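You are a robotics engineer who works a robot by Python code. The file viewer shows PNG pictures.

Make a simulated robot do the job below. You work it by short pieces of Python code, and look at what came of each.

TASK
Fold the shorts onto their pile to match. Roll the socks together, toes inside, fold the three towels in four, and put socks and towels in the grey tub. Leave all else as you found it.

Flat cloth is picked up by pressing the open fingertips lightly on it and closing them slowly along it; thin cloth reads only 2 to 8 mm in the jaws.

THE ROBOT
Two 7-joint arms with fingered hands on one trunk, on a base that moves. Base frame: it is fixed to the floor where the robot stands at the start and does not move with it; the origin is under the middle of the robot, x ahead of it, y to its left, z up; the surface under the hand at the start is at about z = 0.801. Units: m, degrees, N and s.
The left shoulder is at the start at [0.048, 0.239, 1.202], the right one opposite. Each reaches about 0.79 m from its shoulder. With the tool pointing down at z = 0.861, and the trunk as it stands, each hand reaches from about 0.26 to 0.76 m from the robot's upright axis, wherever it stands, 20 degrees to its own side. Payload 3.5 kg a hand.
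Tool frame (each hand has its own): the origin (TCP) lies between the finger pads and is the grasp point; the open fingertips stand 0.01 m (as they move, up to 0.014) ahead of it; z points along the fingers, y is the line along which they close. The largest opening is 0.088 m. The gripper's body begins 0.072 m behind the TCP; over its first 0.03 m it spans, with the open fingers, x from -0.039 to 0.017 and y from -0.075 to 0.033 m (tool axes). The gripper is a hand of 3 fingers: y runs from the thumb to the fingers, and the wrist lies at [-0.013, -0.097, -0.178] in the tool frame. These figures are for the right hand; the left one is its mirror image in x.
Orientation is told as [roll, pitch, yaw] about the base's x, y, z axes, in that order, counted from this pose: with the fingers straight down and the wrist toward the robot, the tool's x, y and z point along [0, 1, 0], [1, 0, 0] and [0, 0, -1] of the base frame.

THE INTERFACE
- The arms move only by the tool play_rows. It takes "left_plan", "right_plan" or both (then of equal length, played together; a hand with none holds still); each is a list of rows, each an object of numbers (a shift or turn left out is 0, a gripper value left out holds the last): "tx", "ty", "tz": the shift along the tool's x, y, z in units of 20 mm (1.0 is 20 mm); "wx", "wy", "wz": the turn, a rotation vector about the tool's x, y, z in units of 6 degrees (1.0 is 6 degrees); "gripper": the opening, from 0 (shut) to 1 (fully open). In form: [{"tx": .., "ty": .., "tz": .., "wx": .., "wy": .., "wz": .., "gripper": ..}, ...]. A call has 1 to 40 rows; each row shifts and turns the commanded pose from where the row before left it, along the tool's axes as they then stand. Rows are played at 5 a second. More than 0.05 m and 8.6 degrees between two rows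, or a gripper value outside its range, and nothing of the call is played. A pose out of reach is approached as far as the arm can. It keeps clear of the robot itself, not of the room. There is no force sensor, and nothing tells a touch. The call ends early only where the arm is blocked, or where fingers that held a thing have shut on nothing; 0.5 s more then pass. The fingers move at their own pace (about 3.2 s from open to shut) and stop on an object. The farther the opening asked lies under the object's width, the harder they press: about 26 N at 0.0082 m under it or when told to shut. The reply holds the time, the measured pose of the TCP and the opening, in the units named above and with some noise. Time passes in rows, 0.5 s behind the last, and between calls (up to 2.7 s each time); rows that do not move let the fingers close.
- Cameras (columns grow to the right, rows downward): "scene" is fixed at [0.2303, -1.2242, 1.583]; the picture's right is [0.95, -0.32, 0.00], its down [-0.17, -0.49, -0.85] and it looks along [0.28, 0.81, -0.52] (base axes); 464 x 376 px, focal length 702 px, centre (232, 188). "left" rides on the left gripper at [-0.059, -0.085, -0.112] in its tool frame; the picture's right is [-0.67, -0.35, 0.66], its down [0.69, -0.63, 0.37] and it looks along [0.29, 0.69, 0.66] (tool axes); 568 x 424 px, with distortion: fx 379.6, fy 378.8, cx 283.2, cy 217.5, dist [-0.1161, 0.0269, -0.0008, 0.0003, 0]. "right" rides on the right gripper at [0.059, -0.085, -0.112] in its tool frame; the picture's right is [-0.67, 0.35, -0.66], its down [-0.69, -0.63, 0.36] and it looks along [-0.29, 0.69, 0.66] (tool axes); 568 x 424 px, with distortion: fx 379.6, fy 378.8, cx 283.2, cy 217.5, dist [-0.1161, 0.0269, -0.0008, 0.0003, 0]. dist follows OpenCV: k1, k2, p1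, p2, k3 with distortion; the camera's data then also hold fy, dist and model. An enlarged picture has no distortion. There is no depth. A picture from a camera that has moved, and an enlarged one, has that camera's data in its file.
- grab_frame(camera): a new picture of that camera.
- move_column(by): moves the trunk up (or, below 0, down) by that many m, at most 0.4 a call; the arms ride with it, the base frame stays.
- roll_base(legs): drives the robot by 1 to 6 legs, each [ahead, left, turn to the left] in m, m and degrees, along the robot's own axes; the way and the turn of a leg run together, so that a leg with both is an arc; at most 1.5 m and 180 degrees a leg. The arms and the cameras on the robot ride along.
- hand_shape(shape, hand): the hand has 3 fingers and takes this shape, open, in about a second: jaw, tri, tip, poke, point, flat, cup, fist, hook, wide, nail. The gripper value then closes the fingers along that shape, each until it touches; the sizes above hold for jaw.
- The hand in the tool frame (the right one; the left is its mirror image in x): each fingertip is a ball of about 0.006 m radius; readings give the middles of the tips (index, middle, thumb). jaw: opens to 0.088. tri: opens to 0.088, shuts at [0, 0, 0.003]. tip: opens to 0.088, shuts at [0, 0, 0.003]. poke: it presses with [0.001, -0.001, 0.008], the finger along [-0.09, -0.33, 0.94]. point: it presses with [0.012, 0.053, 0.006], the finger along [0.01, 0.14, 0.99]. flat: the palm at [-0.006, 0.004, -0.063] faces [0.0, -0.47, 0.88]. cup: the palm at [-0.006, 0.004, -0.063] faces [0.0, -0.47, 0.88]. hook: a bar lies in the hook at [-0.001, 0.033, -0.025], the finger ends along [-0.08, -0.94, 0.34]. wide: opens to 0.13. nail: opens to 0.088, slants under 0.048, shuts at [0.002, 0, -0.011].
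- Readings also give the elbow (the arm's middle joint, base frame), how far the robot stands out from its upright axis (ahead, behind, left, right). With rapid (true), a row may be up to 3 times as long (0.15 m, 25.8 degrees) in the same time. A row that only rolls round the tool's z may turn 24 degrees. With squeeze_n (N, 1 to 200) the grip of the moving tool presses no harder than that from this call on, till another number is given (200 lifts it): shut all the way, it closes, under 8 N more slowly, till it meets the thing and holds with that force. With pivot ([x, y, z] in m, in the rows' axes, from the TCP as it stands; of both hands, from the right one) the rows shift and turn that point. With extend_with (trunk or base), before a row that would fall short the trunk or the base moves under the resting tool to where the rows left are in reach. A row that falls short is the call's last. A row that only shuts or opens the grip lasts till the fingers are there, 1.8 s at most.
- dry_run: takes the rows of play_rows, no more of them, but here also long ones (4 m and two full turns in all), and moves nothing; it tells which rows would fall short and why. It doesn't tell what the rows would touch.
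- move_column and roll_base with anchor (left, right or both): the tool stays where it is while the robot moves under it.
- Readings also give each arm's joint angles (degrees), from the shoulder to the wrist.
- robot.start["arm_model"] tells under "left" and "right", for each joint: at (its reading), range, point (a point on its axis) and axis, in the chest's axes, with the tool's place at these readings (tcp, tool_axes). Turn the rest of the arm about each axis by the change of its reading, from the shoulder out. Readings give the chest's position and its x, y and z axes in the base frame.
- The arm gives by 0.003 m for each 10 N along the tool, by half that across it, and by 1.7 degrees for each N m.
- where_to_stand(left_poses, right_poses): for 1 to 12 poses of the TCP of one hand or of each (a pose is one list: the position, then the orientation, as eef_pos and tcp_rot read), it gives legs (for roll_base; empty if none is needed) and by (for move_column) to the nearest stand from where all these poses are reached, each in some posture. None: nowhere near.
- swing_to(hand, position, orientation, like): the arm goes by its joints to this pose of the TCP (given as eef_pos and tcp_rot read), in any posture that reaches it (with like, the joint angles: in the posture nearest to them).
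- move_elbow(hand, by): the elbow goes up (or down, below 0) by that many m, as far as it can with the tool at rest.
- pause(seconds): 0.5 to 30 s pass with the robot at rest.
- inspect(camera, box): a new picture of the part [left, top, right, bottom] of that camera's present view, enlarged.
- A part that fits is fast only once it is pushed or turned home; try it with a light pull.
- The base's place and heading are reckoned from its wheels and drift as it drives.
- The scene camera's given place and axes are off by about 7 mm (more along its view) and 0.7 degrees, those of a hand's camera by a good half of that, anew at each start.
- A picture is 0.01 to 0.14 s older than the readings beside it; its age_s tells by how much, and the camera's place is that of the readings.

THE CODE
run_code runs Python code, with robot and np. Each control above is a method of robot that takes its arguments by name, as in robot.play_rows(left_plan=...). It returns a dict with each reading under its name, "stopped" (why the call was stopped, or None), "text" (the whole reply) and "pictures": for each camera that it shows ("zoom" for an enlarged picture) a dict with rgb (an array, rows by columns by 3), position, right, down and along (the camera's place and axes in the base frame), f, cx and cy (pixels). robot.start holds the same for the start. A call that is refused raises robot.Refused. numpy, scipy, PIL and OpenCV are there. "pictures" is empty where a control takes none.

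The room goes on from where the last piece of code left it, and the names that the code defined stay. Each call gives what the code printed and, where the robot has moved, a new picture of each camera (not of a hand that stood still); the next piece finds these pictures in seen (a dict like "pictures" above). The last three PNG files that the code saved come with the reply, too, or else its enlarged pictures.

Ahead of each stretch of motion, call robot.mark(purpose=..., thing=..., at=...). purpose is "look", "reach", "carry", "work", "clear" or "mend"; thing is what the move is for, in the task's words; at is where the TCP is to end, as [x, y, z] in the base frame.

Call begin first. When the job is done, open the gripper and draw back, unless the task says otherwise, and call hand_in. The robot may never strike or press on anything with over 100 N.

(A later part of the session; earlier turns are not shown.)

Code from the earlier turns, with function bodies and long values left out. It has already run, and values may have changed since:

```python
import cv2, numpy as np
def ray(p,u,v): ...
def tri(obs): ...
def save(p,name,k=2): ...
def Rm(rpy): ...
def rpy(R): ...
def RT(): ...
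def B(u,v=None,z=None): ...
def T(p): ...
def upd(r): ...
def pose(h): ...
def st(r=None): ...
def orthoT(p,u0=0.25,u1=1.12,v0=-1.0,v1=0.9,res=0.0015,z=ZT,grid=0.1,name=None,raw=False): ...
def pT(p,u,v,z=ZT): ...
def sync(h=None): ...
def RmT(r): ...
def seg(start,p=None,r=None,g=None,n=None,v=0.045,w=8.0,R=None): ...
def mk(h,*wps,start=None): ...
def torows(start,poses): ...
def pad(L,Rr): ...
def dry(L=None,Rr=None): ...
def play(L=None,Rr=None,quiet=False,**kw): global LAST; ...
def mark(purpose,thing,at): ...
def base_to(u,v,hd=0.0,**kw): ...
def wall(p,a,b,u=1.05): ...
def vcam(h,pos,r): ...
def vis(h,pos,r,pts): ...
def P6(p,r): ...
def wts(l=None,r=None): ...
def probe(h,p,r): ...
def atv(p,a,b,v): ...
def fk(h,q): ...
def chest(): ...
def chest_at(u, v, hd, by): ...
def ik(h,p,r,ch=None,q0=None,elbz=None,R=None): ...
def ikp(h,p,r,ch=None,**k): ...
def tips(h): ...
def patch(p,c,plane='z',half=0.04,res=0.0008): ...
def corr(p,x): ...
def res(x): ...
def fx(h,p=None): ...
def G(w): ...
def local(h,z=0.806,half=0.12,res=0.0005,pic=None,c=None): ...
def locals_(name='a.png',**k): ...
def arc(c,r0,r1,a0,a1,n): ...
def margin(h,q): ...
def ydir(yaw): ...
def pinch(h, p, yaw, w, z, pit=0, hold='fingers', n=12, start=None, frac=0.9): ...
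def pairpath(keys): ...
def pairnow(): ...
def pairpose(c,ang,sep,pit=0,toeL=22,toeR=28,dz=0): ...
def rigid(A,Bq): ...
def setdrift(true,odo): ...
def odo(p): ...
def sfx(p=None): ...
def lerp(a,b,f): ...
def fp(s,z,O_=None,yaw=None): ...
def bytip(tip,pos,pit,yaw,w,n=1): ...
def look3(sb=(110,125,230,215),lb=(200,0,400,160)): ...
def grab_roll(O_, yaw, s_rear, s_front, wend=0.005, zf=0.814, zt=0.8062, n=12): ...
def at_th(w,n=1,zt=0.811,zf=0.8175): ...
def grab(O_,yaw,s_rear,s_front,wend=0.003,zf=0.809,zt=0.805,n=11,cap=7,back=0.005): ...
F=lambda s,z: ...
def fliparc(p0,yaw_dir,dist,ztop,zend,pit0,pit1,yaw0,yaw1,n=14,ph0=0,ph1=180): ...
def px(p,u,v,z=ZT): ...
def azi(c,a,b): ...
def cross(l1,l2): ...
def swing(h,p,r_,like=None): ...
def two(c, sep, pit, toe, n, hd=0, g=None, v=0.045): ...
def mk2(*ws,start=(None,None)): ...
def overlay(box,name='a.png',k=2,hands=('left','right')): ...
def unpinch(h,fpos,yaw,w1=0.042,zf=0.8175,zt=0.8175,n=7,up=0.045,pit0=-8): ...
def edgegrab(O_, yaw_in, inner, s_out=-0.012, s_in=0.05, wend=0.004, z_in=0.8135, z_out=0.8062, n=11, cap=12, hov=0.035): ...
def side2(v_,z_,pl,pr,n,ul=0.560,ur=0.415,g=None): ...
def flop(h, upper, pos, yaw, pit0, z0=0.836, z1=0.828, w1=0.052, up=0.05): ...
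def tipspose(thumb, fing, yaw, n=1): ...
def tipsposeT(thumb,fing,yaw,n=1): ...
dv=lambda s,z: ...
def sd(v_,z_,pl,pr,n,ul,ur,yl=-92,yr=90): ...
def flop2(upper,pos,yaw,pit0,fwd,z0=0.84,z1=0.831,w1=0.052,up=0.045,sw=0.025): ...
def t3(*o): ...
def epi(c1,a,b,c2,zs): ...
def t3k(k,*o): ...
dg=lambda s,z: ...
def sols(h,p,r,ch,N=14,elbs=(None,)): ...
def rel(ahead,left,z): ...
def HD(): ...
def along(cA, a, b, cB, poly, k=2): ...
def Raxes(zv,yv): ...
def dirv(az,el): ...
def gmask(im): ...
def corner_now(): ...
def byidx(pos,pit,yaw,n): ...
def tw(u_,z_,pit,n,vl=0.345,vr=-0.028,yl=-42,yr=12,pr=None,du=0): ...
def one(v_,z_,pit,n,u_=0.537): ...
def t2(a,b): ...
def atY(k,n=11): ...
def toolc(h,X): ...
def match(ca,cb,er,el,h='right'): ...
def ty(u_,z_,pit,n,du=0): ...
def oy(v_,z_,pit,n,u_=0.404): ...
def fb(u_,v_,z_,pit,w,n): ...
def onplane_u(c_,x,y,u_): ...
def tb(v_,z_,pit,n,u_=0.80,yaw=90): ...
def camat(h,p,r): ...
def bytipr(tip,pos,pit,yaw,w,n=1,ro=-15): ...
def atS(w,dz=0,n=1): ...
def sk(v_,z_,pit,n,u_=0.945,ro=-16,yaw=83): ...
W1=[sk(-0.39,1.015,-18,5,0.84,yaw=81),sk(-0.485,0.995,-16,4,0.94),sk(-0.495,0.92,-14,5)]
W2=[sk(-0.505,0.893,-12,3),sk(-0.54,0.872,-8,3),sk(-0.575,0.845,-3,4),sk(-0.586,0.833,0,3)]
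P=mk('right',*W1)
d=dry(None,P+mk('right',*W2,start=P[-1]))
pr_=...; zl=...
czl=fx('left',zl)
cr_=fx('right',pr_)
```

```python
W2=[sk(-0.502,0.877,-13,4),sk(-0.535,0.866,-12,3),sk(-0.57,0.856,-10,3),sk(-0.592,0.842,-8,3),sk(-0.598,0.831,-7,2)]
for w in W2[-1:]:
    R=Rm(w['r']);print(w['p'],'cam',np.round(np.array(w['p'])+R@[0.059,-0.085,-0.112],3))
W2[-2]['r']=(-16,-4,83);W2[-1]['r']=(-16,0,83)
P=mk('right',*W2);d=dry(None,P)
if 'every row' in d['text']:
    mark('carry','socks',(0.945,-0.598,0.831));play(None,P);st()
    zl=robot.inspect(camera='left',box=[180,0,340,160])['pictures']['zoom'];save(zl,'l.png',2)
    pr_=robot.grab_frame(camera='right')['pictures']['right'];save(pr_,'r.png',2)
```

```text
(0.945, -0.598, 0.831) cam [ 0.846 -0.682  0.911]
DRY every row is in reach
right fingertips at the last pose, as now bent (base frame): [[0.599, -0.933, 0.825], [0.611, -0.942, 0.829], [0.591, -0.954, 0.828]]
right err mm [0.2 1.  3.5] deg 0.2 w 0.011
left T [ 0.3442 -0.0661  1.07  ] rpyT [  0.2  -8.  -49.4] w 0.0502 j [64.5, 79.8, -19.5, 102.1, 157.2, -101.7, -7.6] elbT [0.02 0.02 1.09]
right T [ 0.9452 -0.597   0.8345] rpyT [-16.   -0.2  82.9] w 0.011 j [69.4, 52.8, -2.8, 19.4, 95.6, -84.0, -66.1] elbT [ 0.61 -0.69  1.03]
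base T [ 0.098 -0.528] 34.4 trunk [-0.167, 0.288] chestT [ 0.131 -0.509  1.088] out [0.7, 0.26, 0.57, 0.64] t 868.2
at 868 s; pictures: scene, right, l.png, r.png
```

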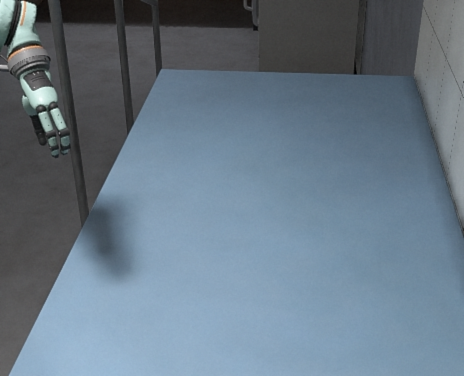

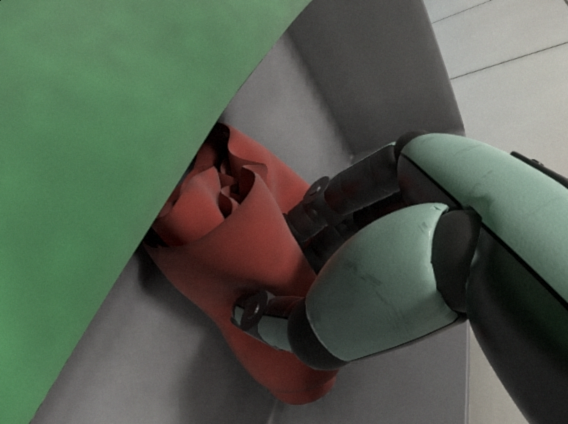

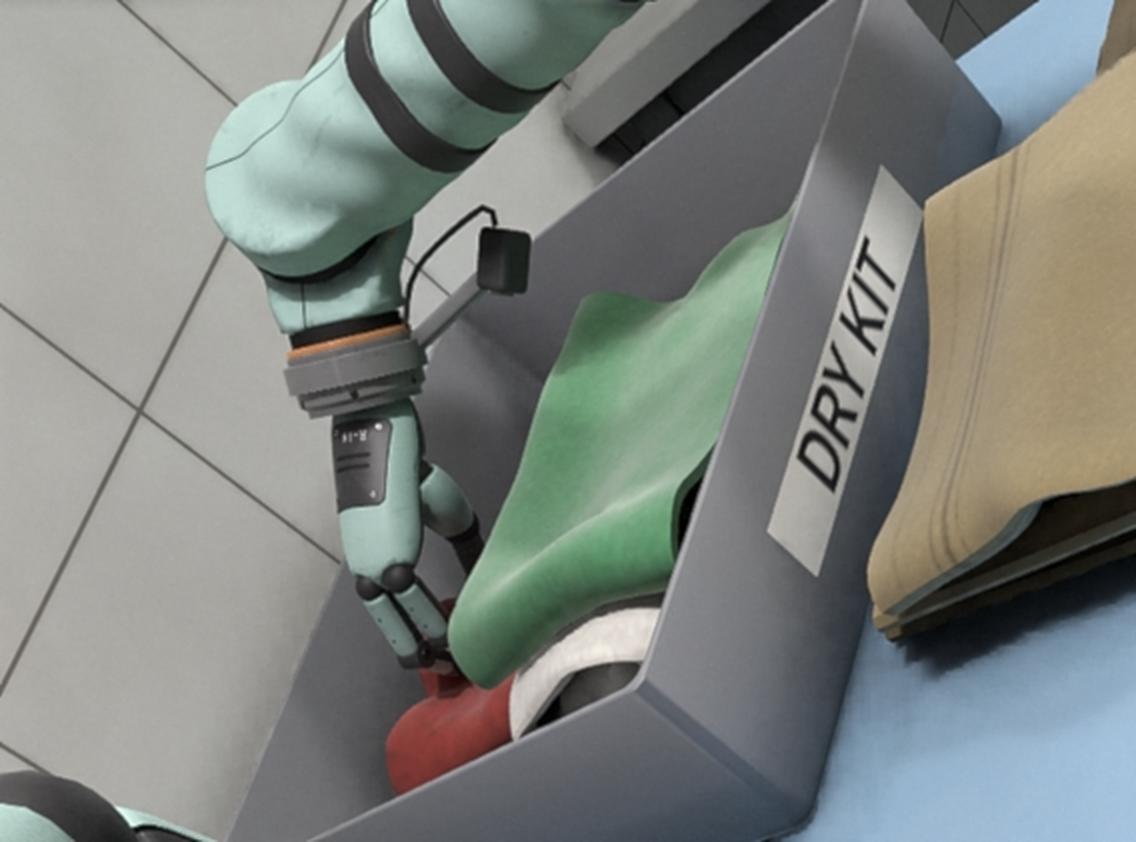

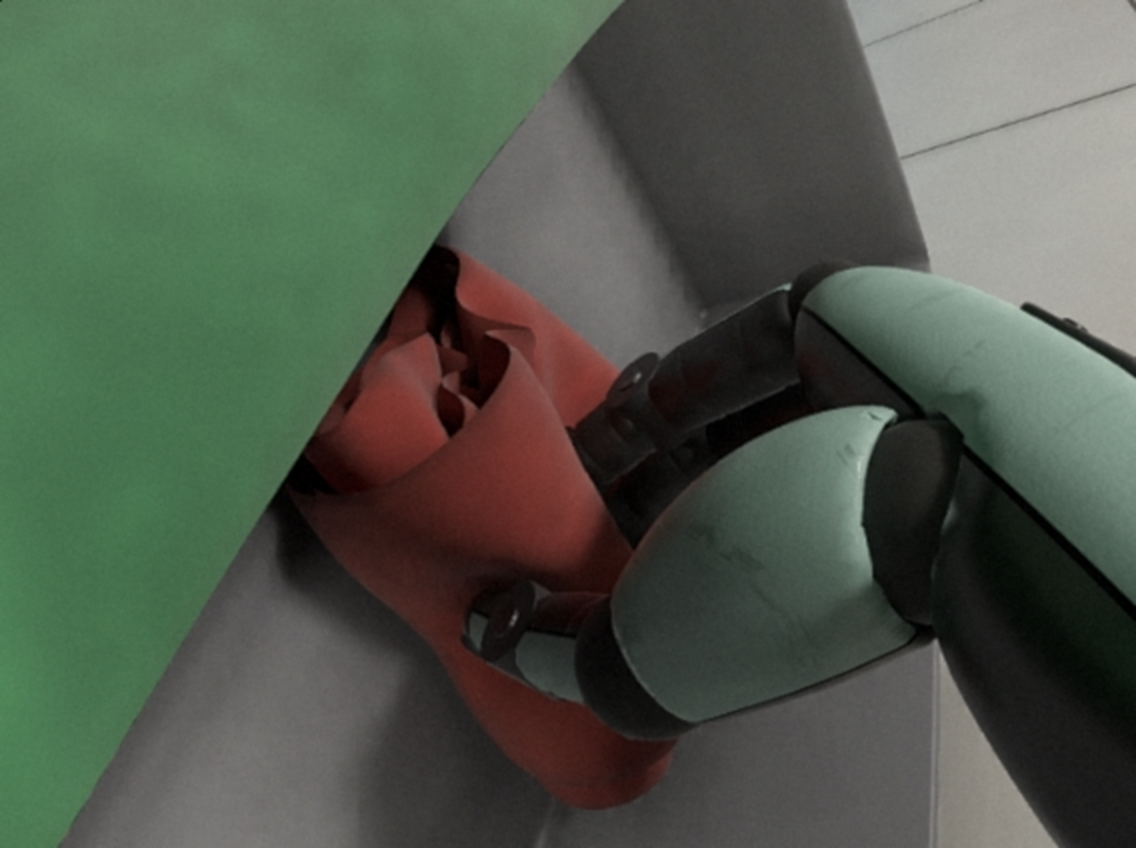

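```python
W=[dict(p=(0.945,-0.599,0.836),g=G(0.018),n=3),dict(p=(0.945,-0.602,0.841),g=G(0.032),n=3),dict(p=(0.944,-0.605,0.852),g=G(0.05),n=3),
   dict(p=(0.935,-0.605,0.90),r=(-16,-2,82),n=3),dict(p=(0.87,-0.61,0.99),r=(-10,3,70),n=4),dict(p=(0.80,-0.62,1.05),r=(0,10,55),n=4)]
P=mk('right',*W);d=dry(None,P)
if 'every row' in d['text']:
    mark('clear','socks',(0.80,-0.62,1.05));play(None,P);st()
    pr_=robot.grab_frame(camera='right')['pictures']['right'];save(pr_,'r.png',2)
    zl=robot.inspect(camera='left',box=[180,0,340,160])['pictures']['zoom'];save(zl,'l.png',2)
```

```text
DRY every row is in reach
right fingertips at the last pose, as now bent (base frame): [[0.463, -0.894, 1.044], [0.469, -0.907, 1.044], [0.446, -0.909, 1.049]]
right err mm [-0.1 -0.9 -0.3] deg 0.2 w 0.0492
left T [ 0.3452 -0.0664  1.0705] rpyT [  0.1  -7.9 -49.4] w 0.0502 j [64.8, 79.9, -19.5, 101.9, 157.5, -101.9, -7.5] elbT [0.02 0.02 1.09]
right T [ 0.7999 -0.6209  1.0497] rpyT [-0.2 10.  54.9] w 0.0492 j [59.0, 84.7, -13.0, 80.5, 128.0, -114.3, 27.6] elbT [ 0.57 -0.83  1.1 ]
base T [ 0.098 -0.528] 34.4 trunk [-0.167, 0.288] chestT [ 0.133 -0.509  1.087] out [0.59, 0.26, 0.57, 0.58] t 872.8
at 873 s; pictures: scene, right, r.png, l.png
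```

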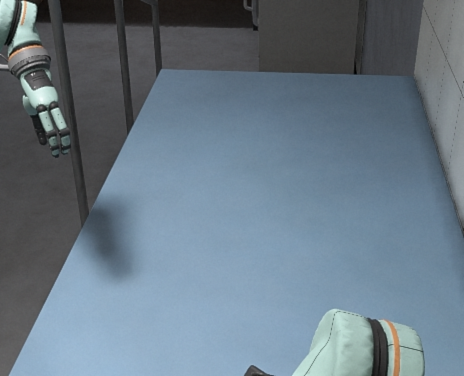

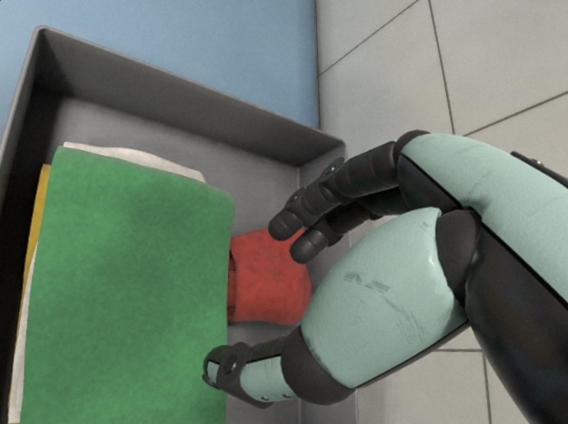

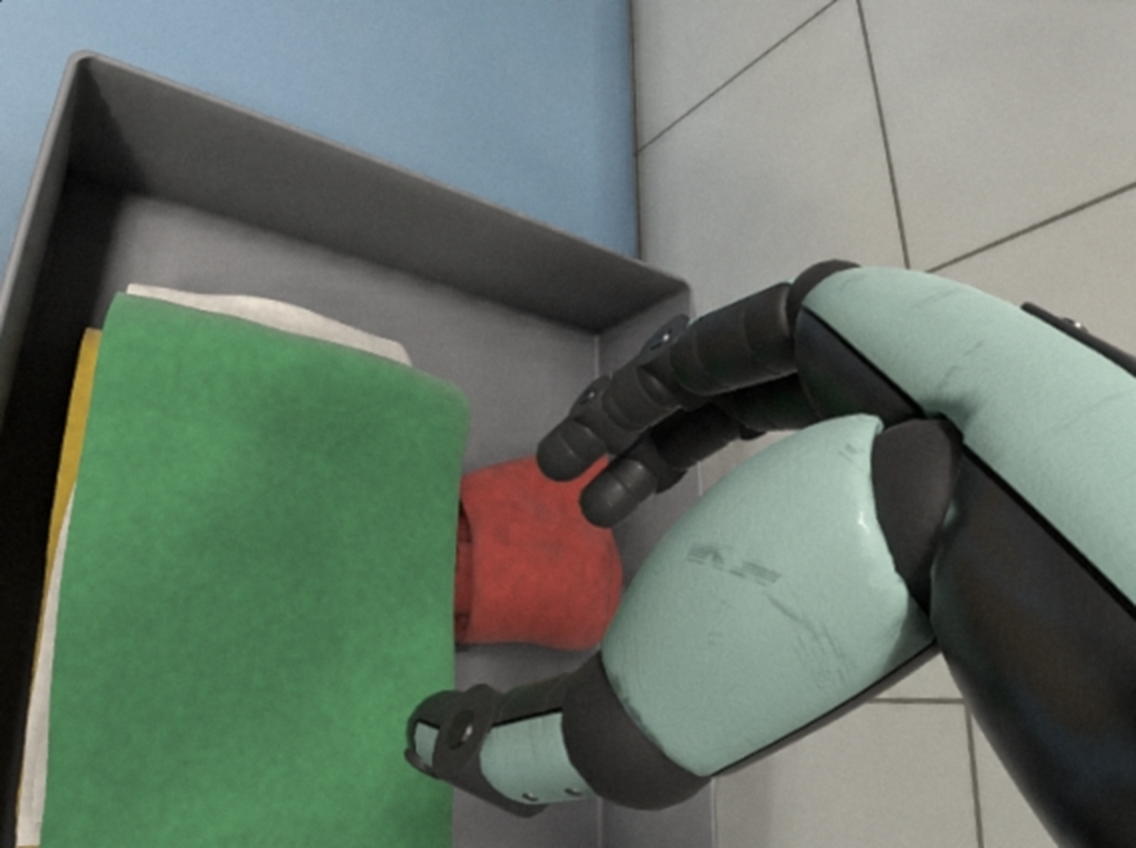

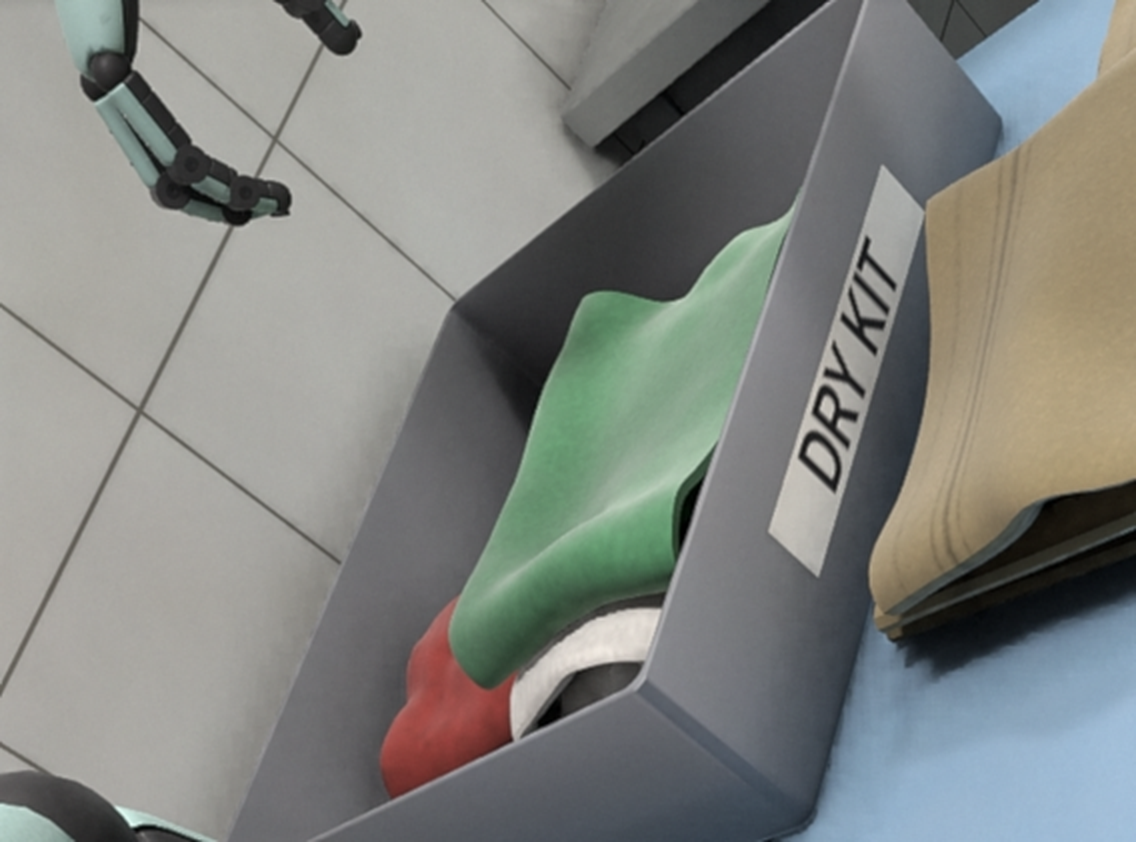

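```python
st()
P=mk('right',dict(p=(0.62,-0.55,1.10),r=(0,0,65),g=1.0,n=6))
d=dry(None,P)
print(d['text'][:600])
```

```text
left T [ 0.3452 -0.0664  1.0705] rpyT [  0.1  -7.9 -49.4] w 0.0502 j [64.8, 79.9, -19.5, 101.9, 157.5, -101.9, -7.5] elbT [0.02 0.02 1.09]
right T [ 0.7999 -0.6209  1.0497] rpyT [-0.2 10.  54.9] w 0.0492 j [59.0, 84.7, -13.0, 80.5, 128.0, -114.3, 27.6] elbT [ 0.57 -0.83  1.1 ]
base T [ 0.098 -0.528] 34.4 trunk [-0.167, 0.288] chestT [ 0.133 -0.509  1.087] out [0.59, 0.26, 0.57, 0.58] t 872.8
DRY every row is in reach
right fingertips at the last pose, as now bent (base frame): [[0.344, -0.74, 1.097], [0.353, -0.751, 1.097], [0.299, -0.784, 1.097]]
every row is in reach
right fingertips at the last pose, as now bent (base frame): [[0.344, -0.74, 1.097], [0.353, -0.751, 1.097], [0.299, -0.784, 1.097]]
at 873 s; pictures: scene
```

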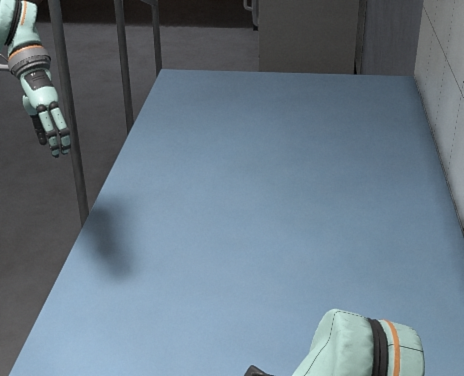

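```python
mark('clear','socks',(0.62,-0.55,1.10))
r=play(None,P)
st()
```

```text
right err mm [ 0.1  0.4 -0.1] deg 0.2 w 0.0806
left T [ 0.3452 -0.0661  1.0704] rpyT [  0.1  -7.9 -49.4] w 0.0502 j [64.7, 79.8, -19.6, 101.9, 157.4, -101.8, -7.6] elbT [0.02 0.02 1.09]
right T [ 0.6201 -0.5496  1.0999] rpyT [-0.1  0.1 64.9] w 0.0806 j [36.8, 96.7, 14.5, 119.5, 137.3, -98.1, 44.1] elbT [ 0.52 -0.88  1.13]
base T [ 0.098 -0.528] 34.3 trunk [-0.167, 0.288] chestT [ 0.132 -0.51   1.088] out [0.51, 0.26, 0.57, 0.6] t 874.5
at 875 s; pictures: scene, right
```

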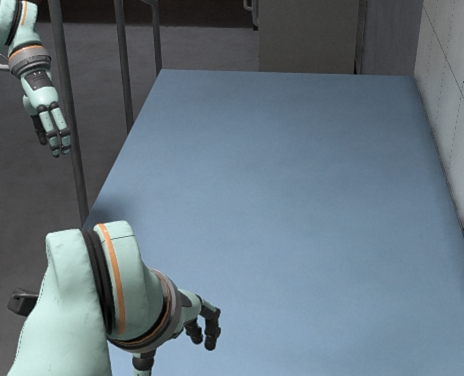

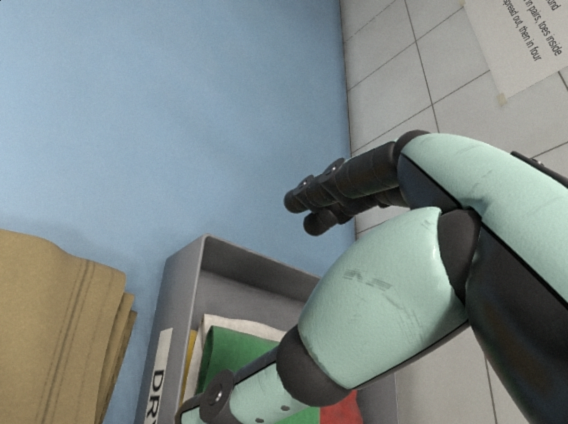

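```python
a=robot.grab_frame(camera='left')
save(a['pictures']['left'],'fin_left.png',2)
b=robot.inspect(camera='right',box=[0,200,400,424])
save(b['pictures']['zoom'],'fin_right.png',1)
```

```text
at 878 s; pictures: fin_left.png, fin_right.png
```

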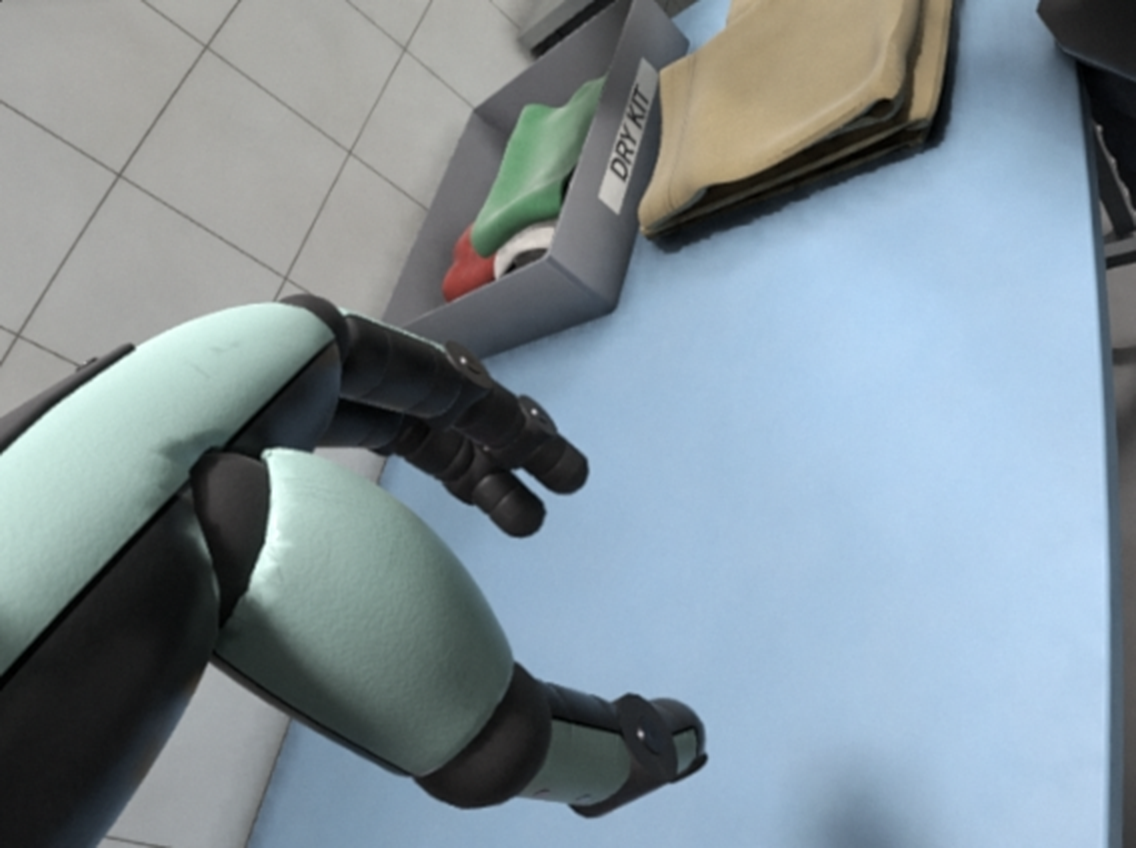

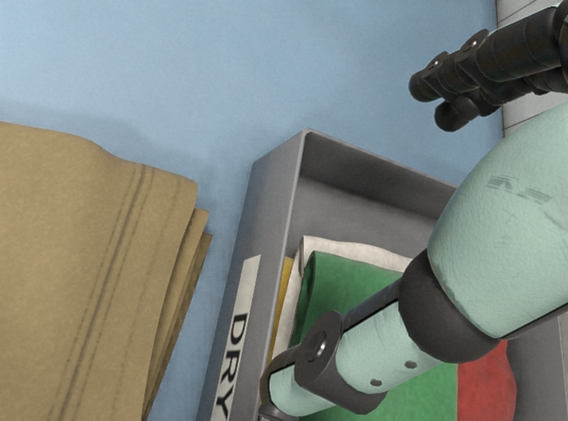

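Request:
hand_in()

```text
Handed in.
```

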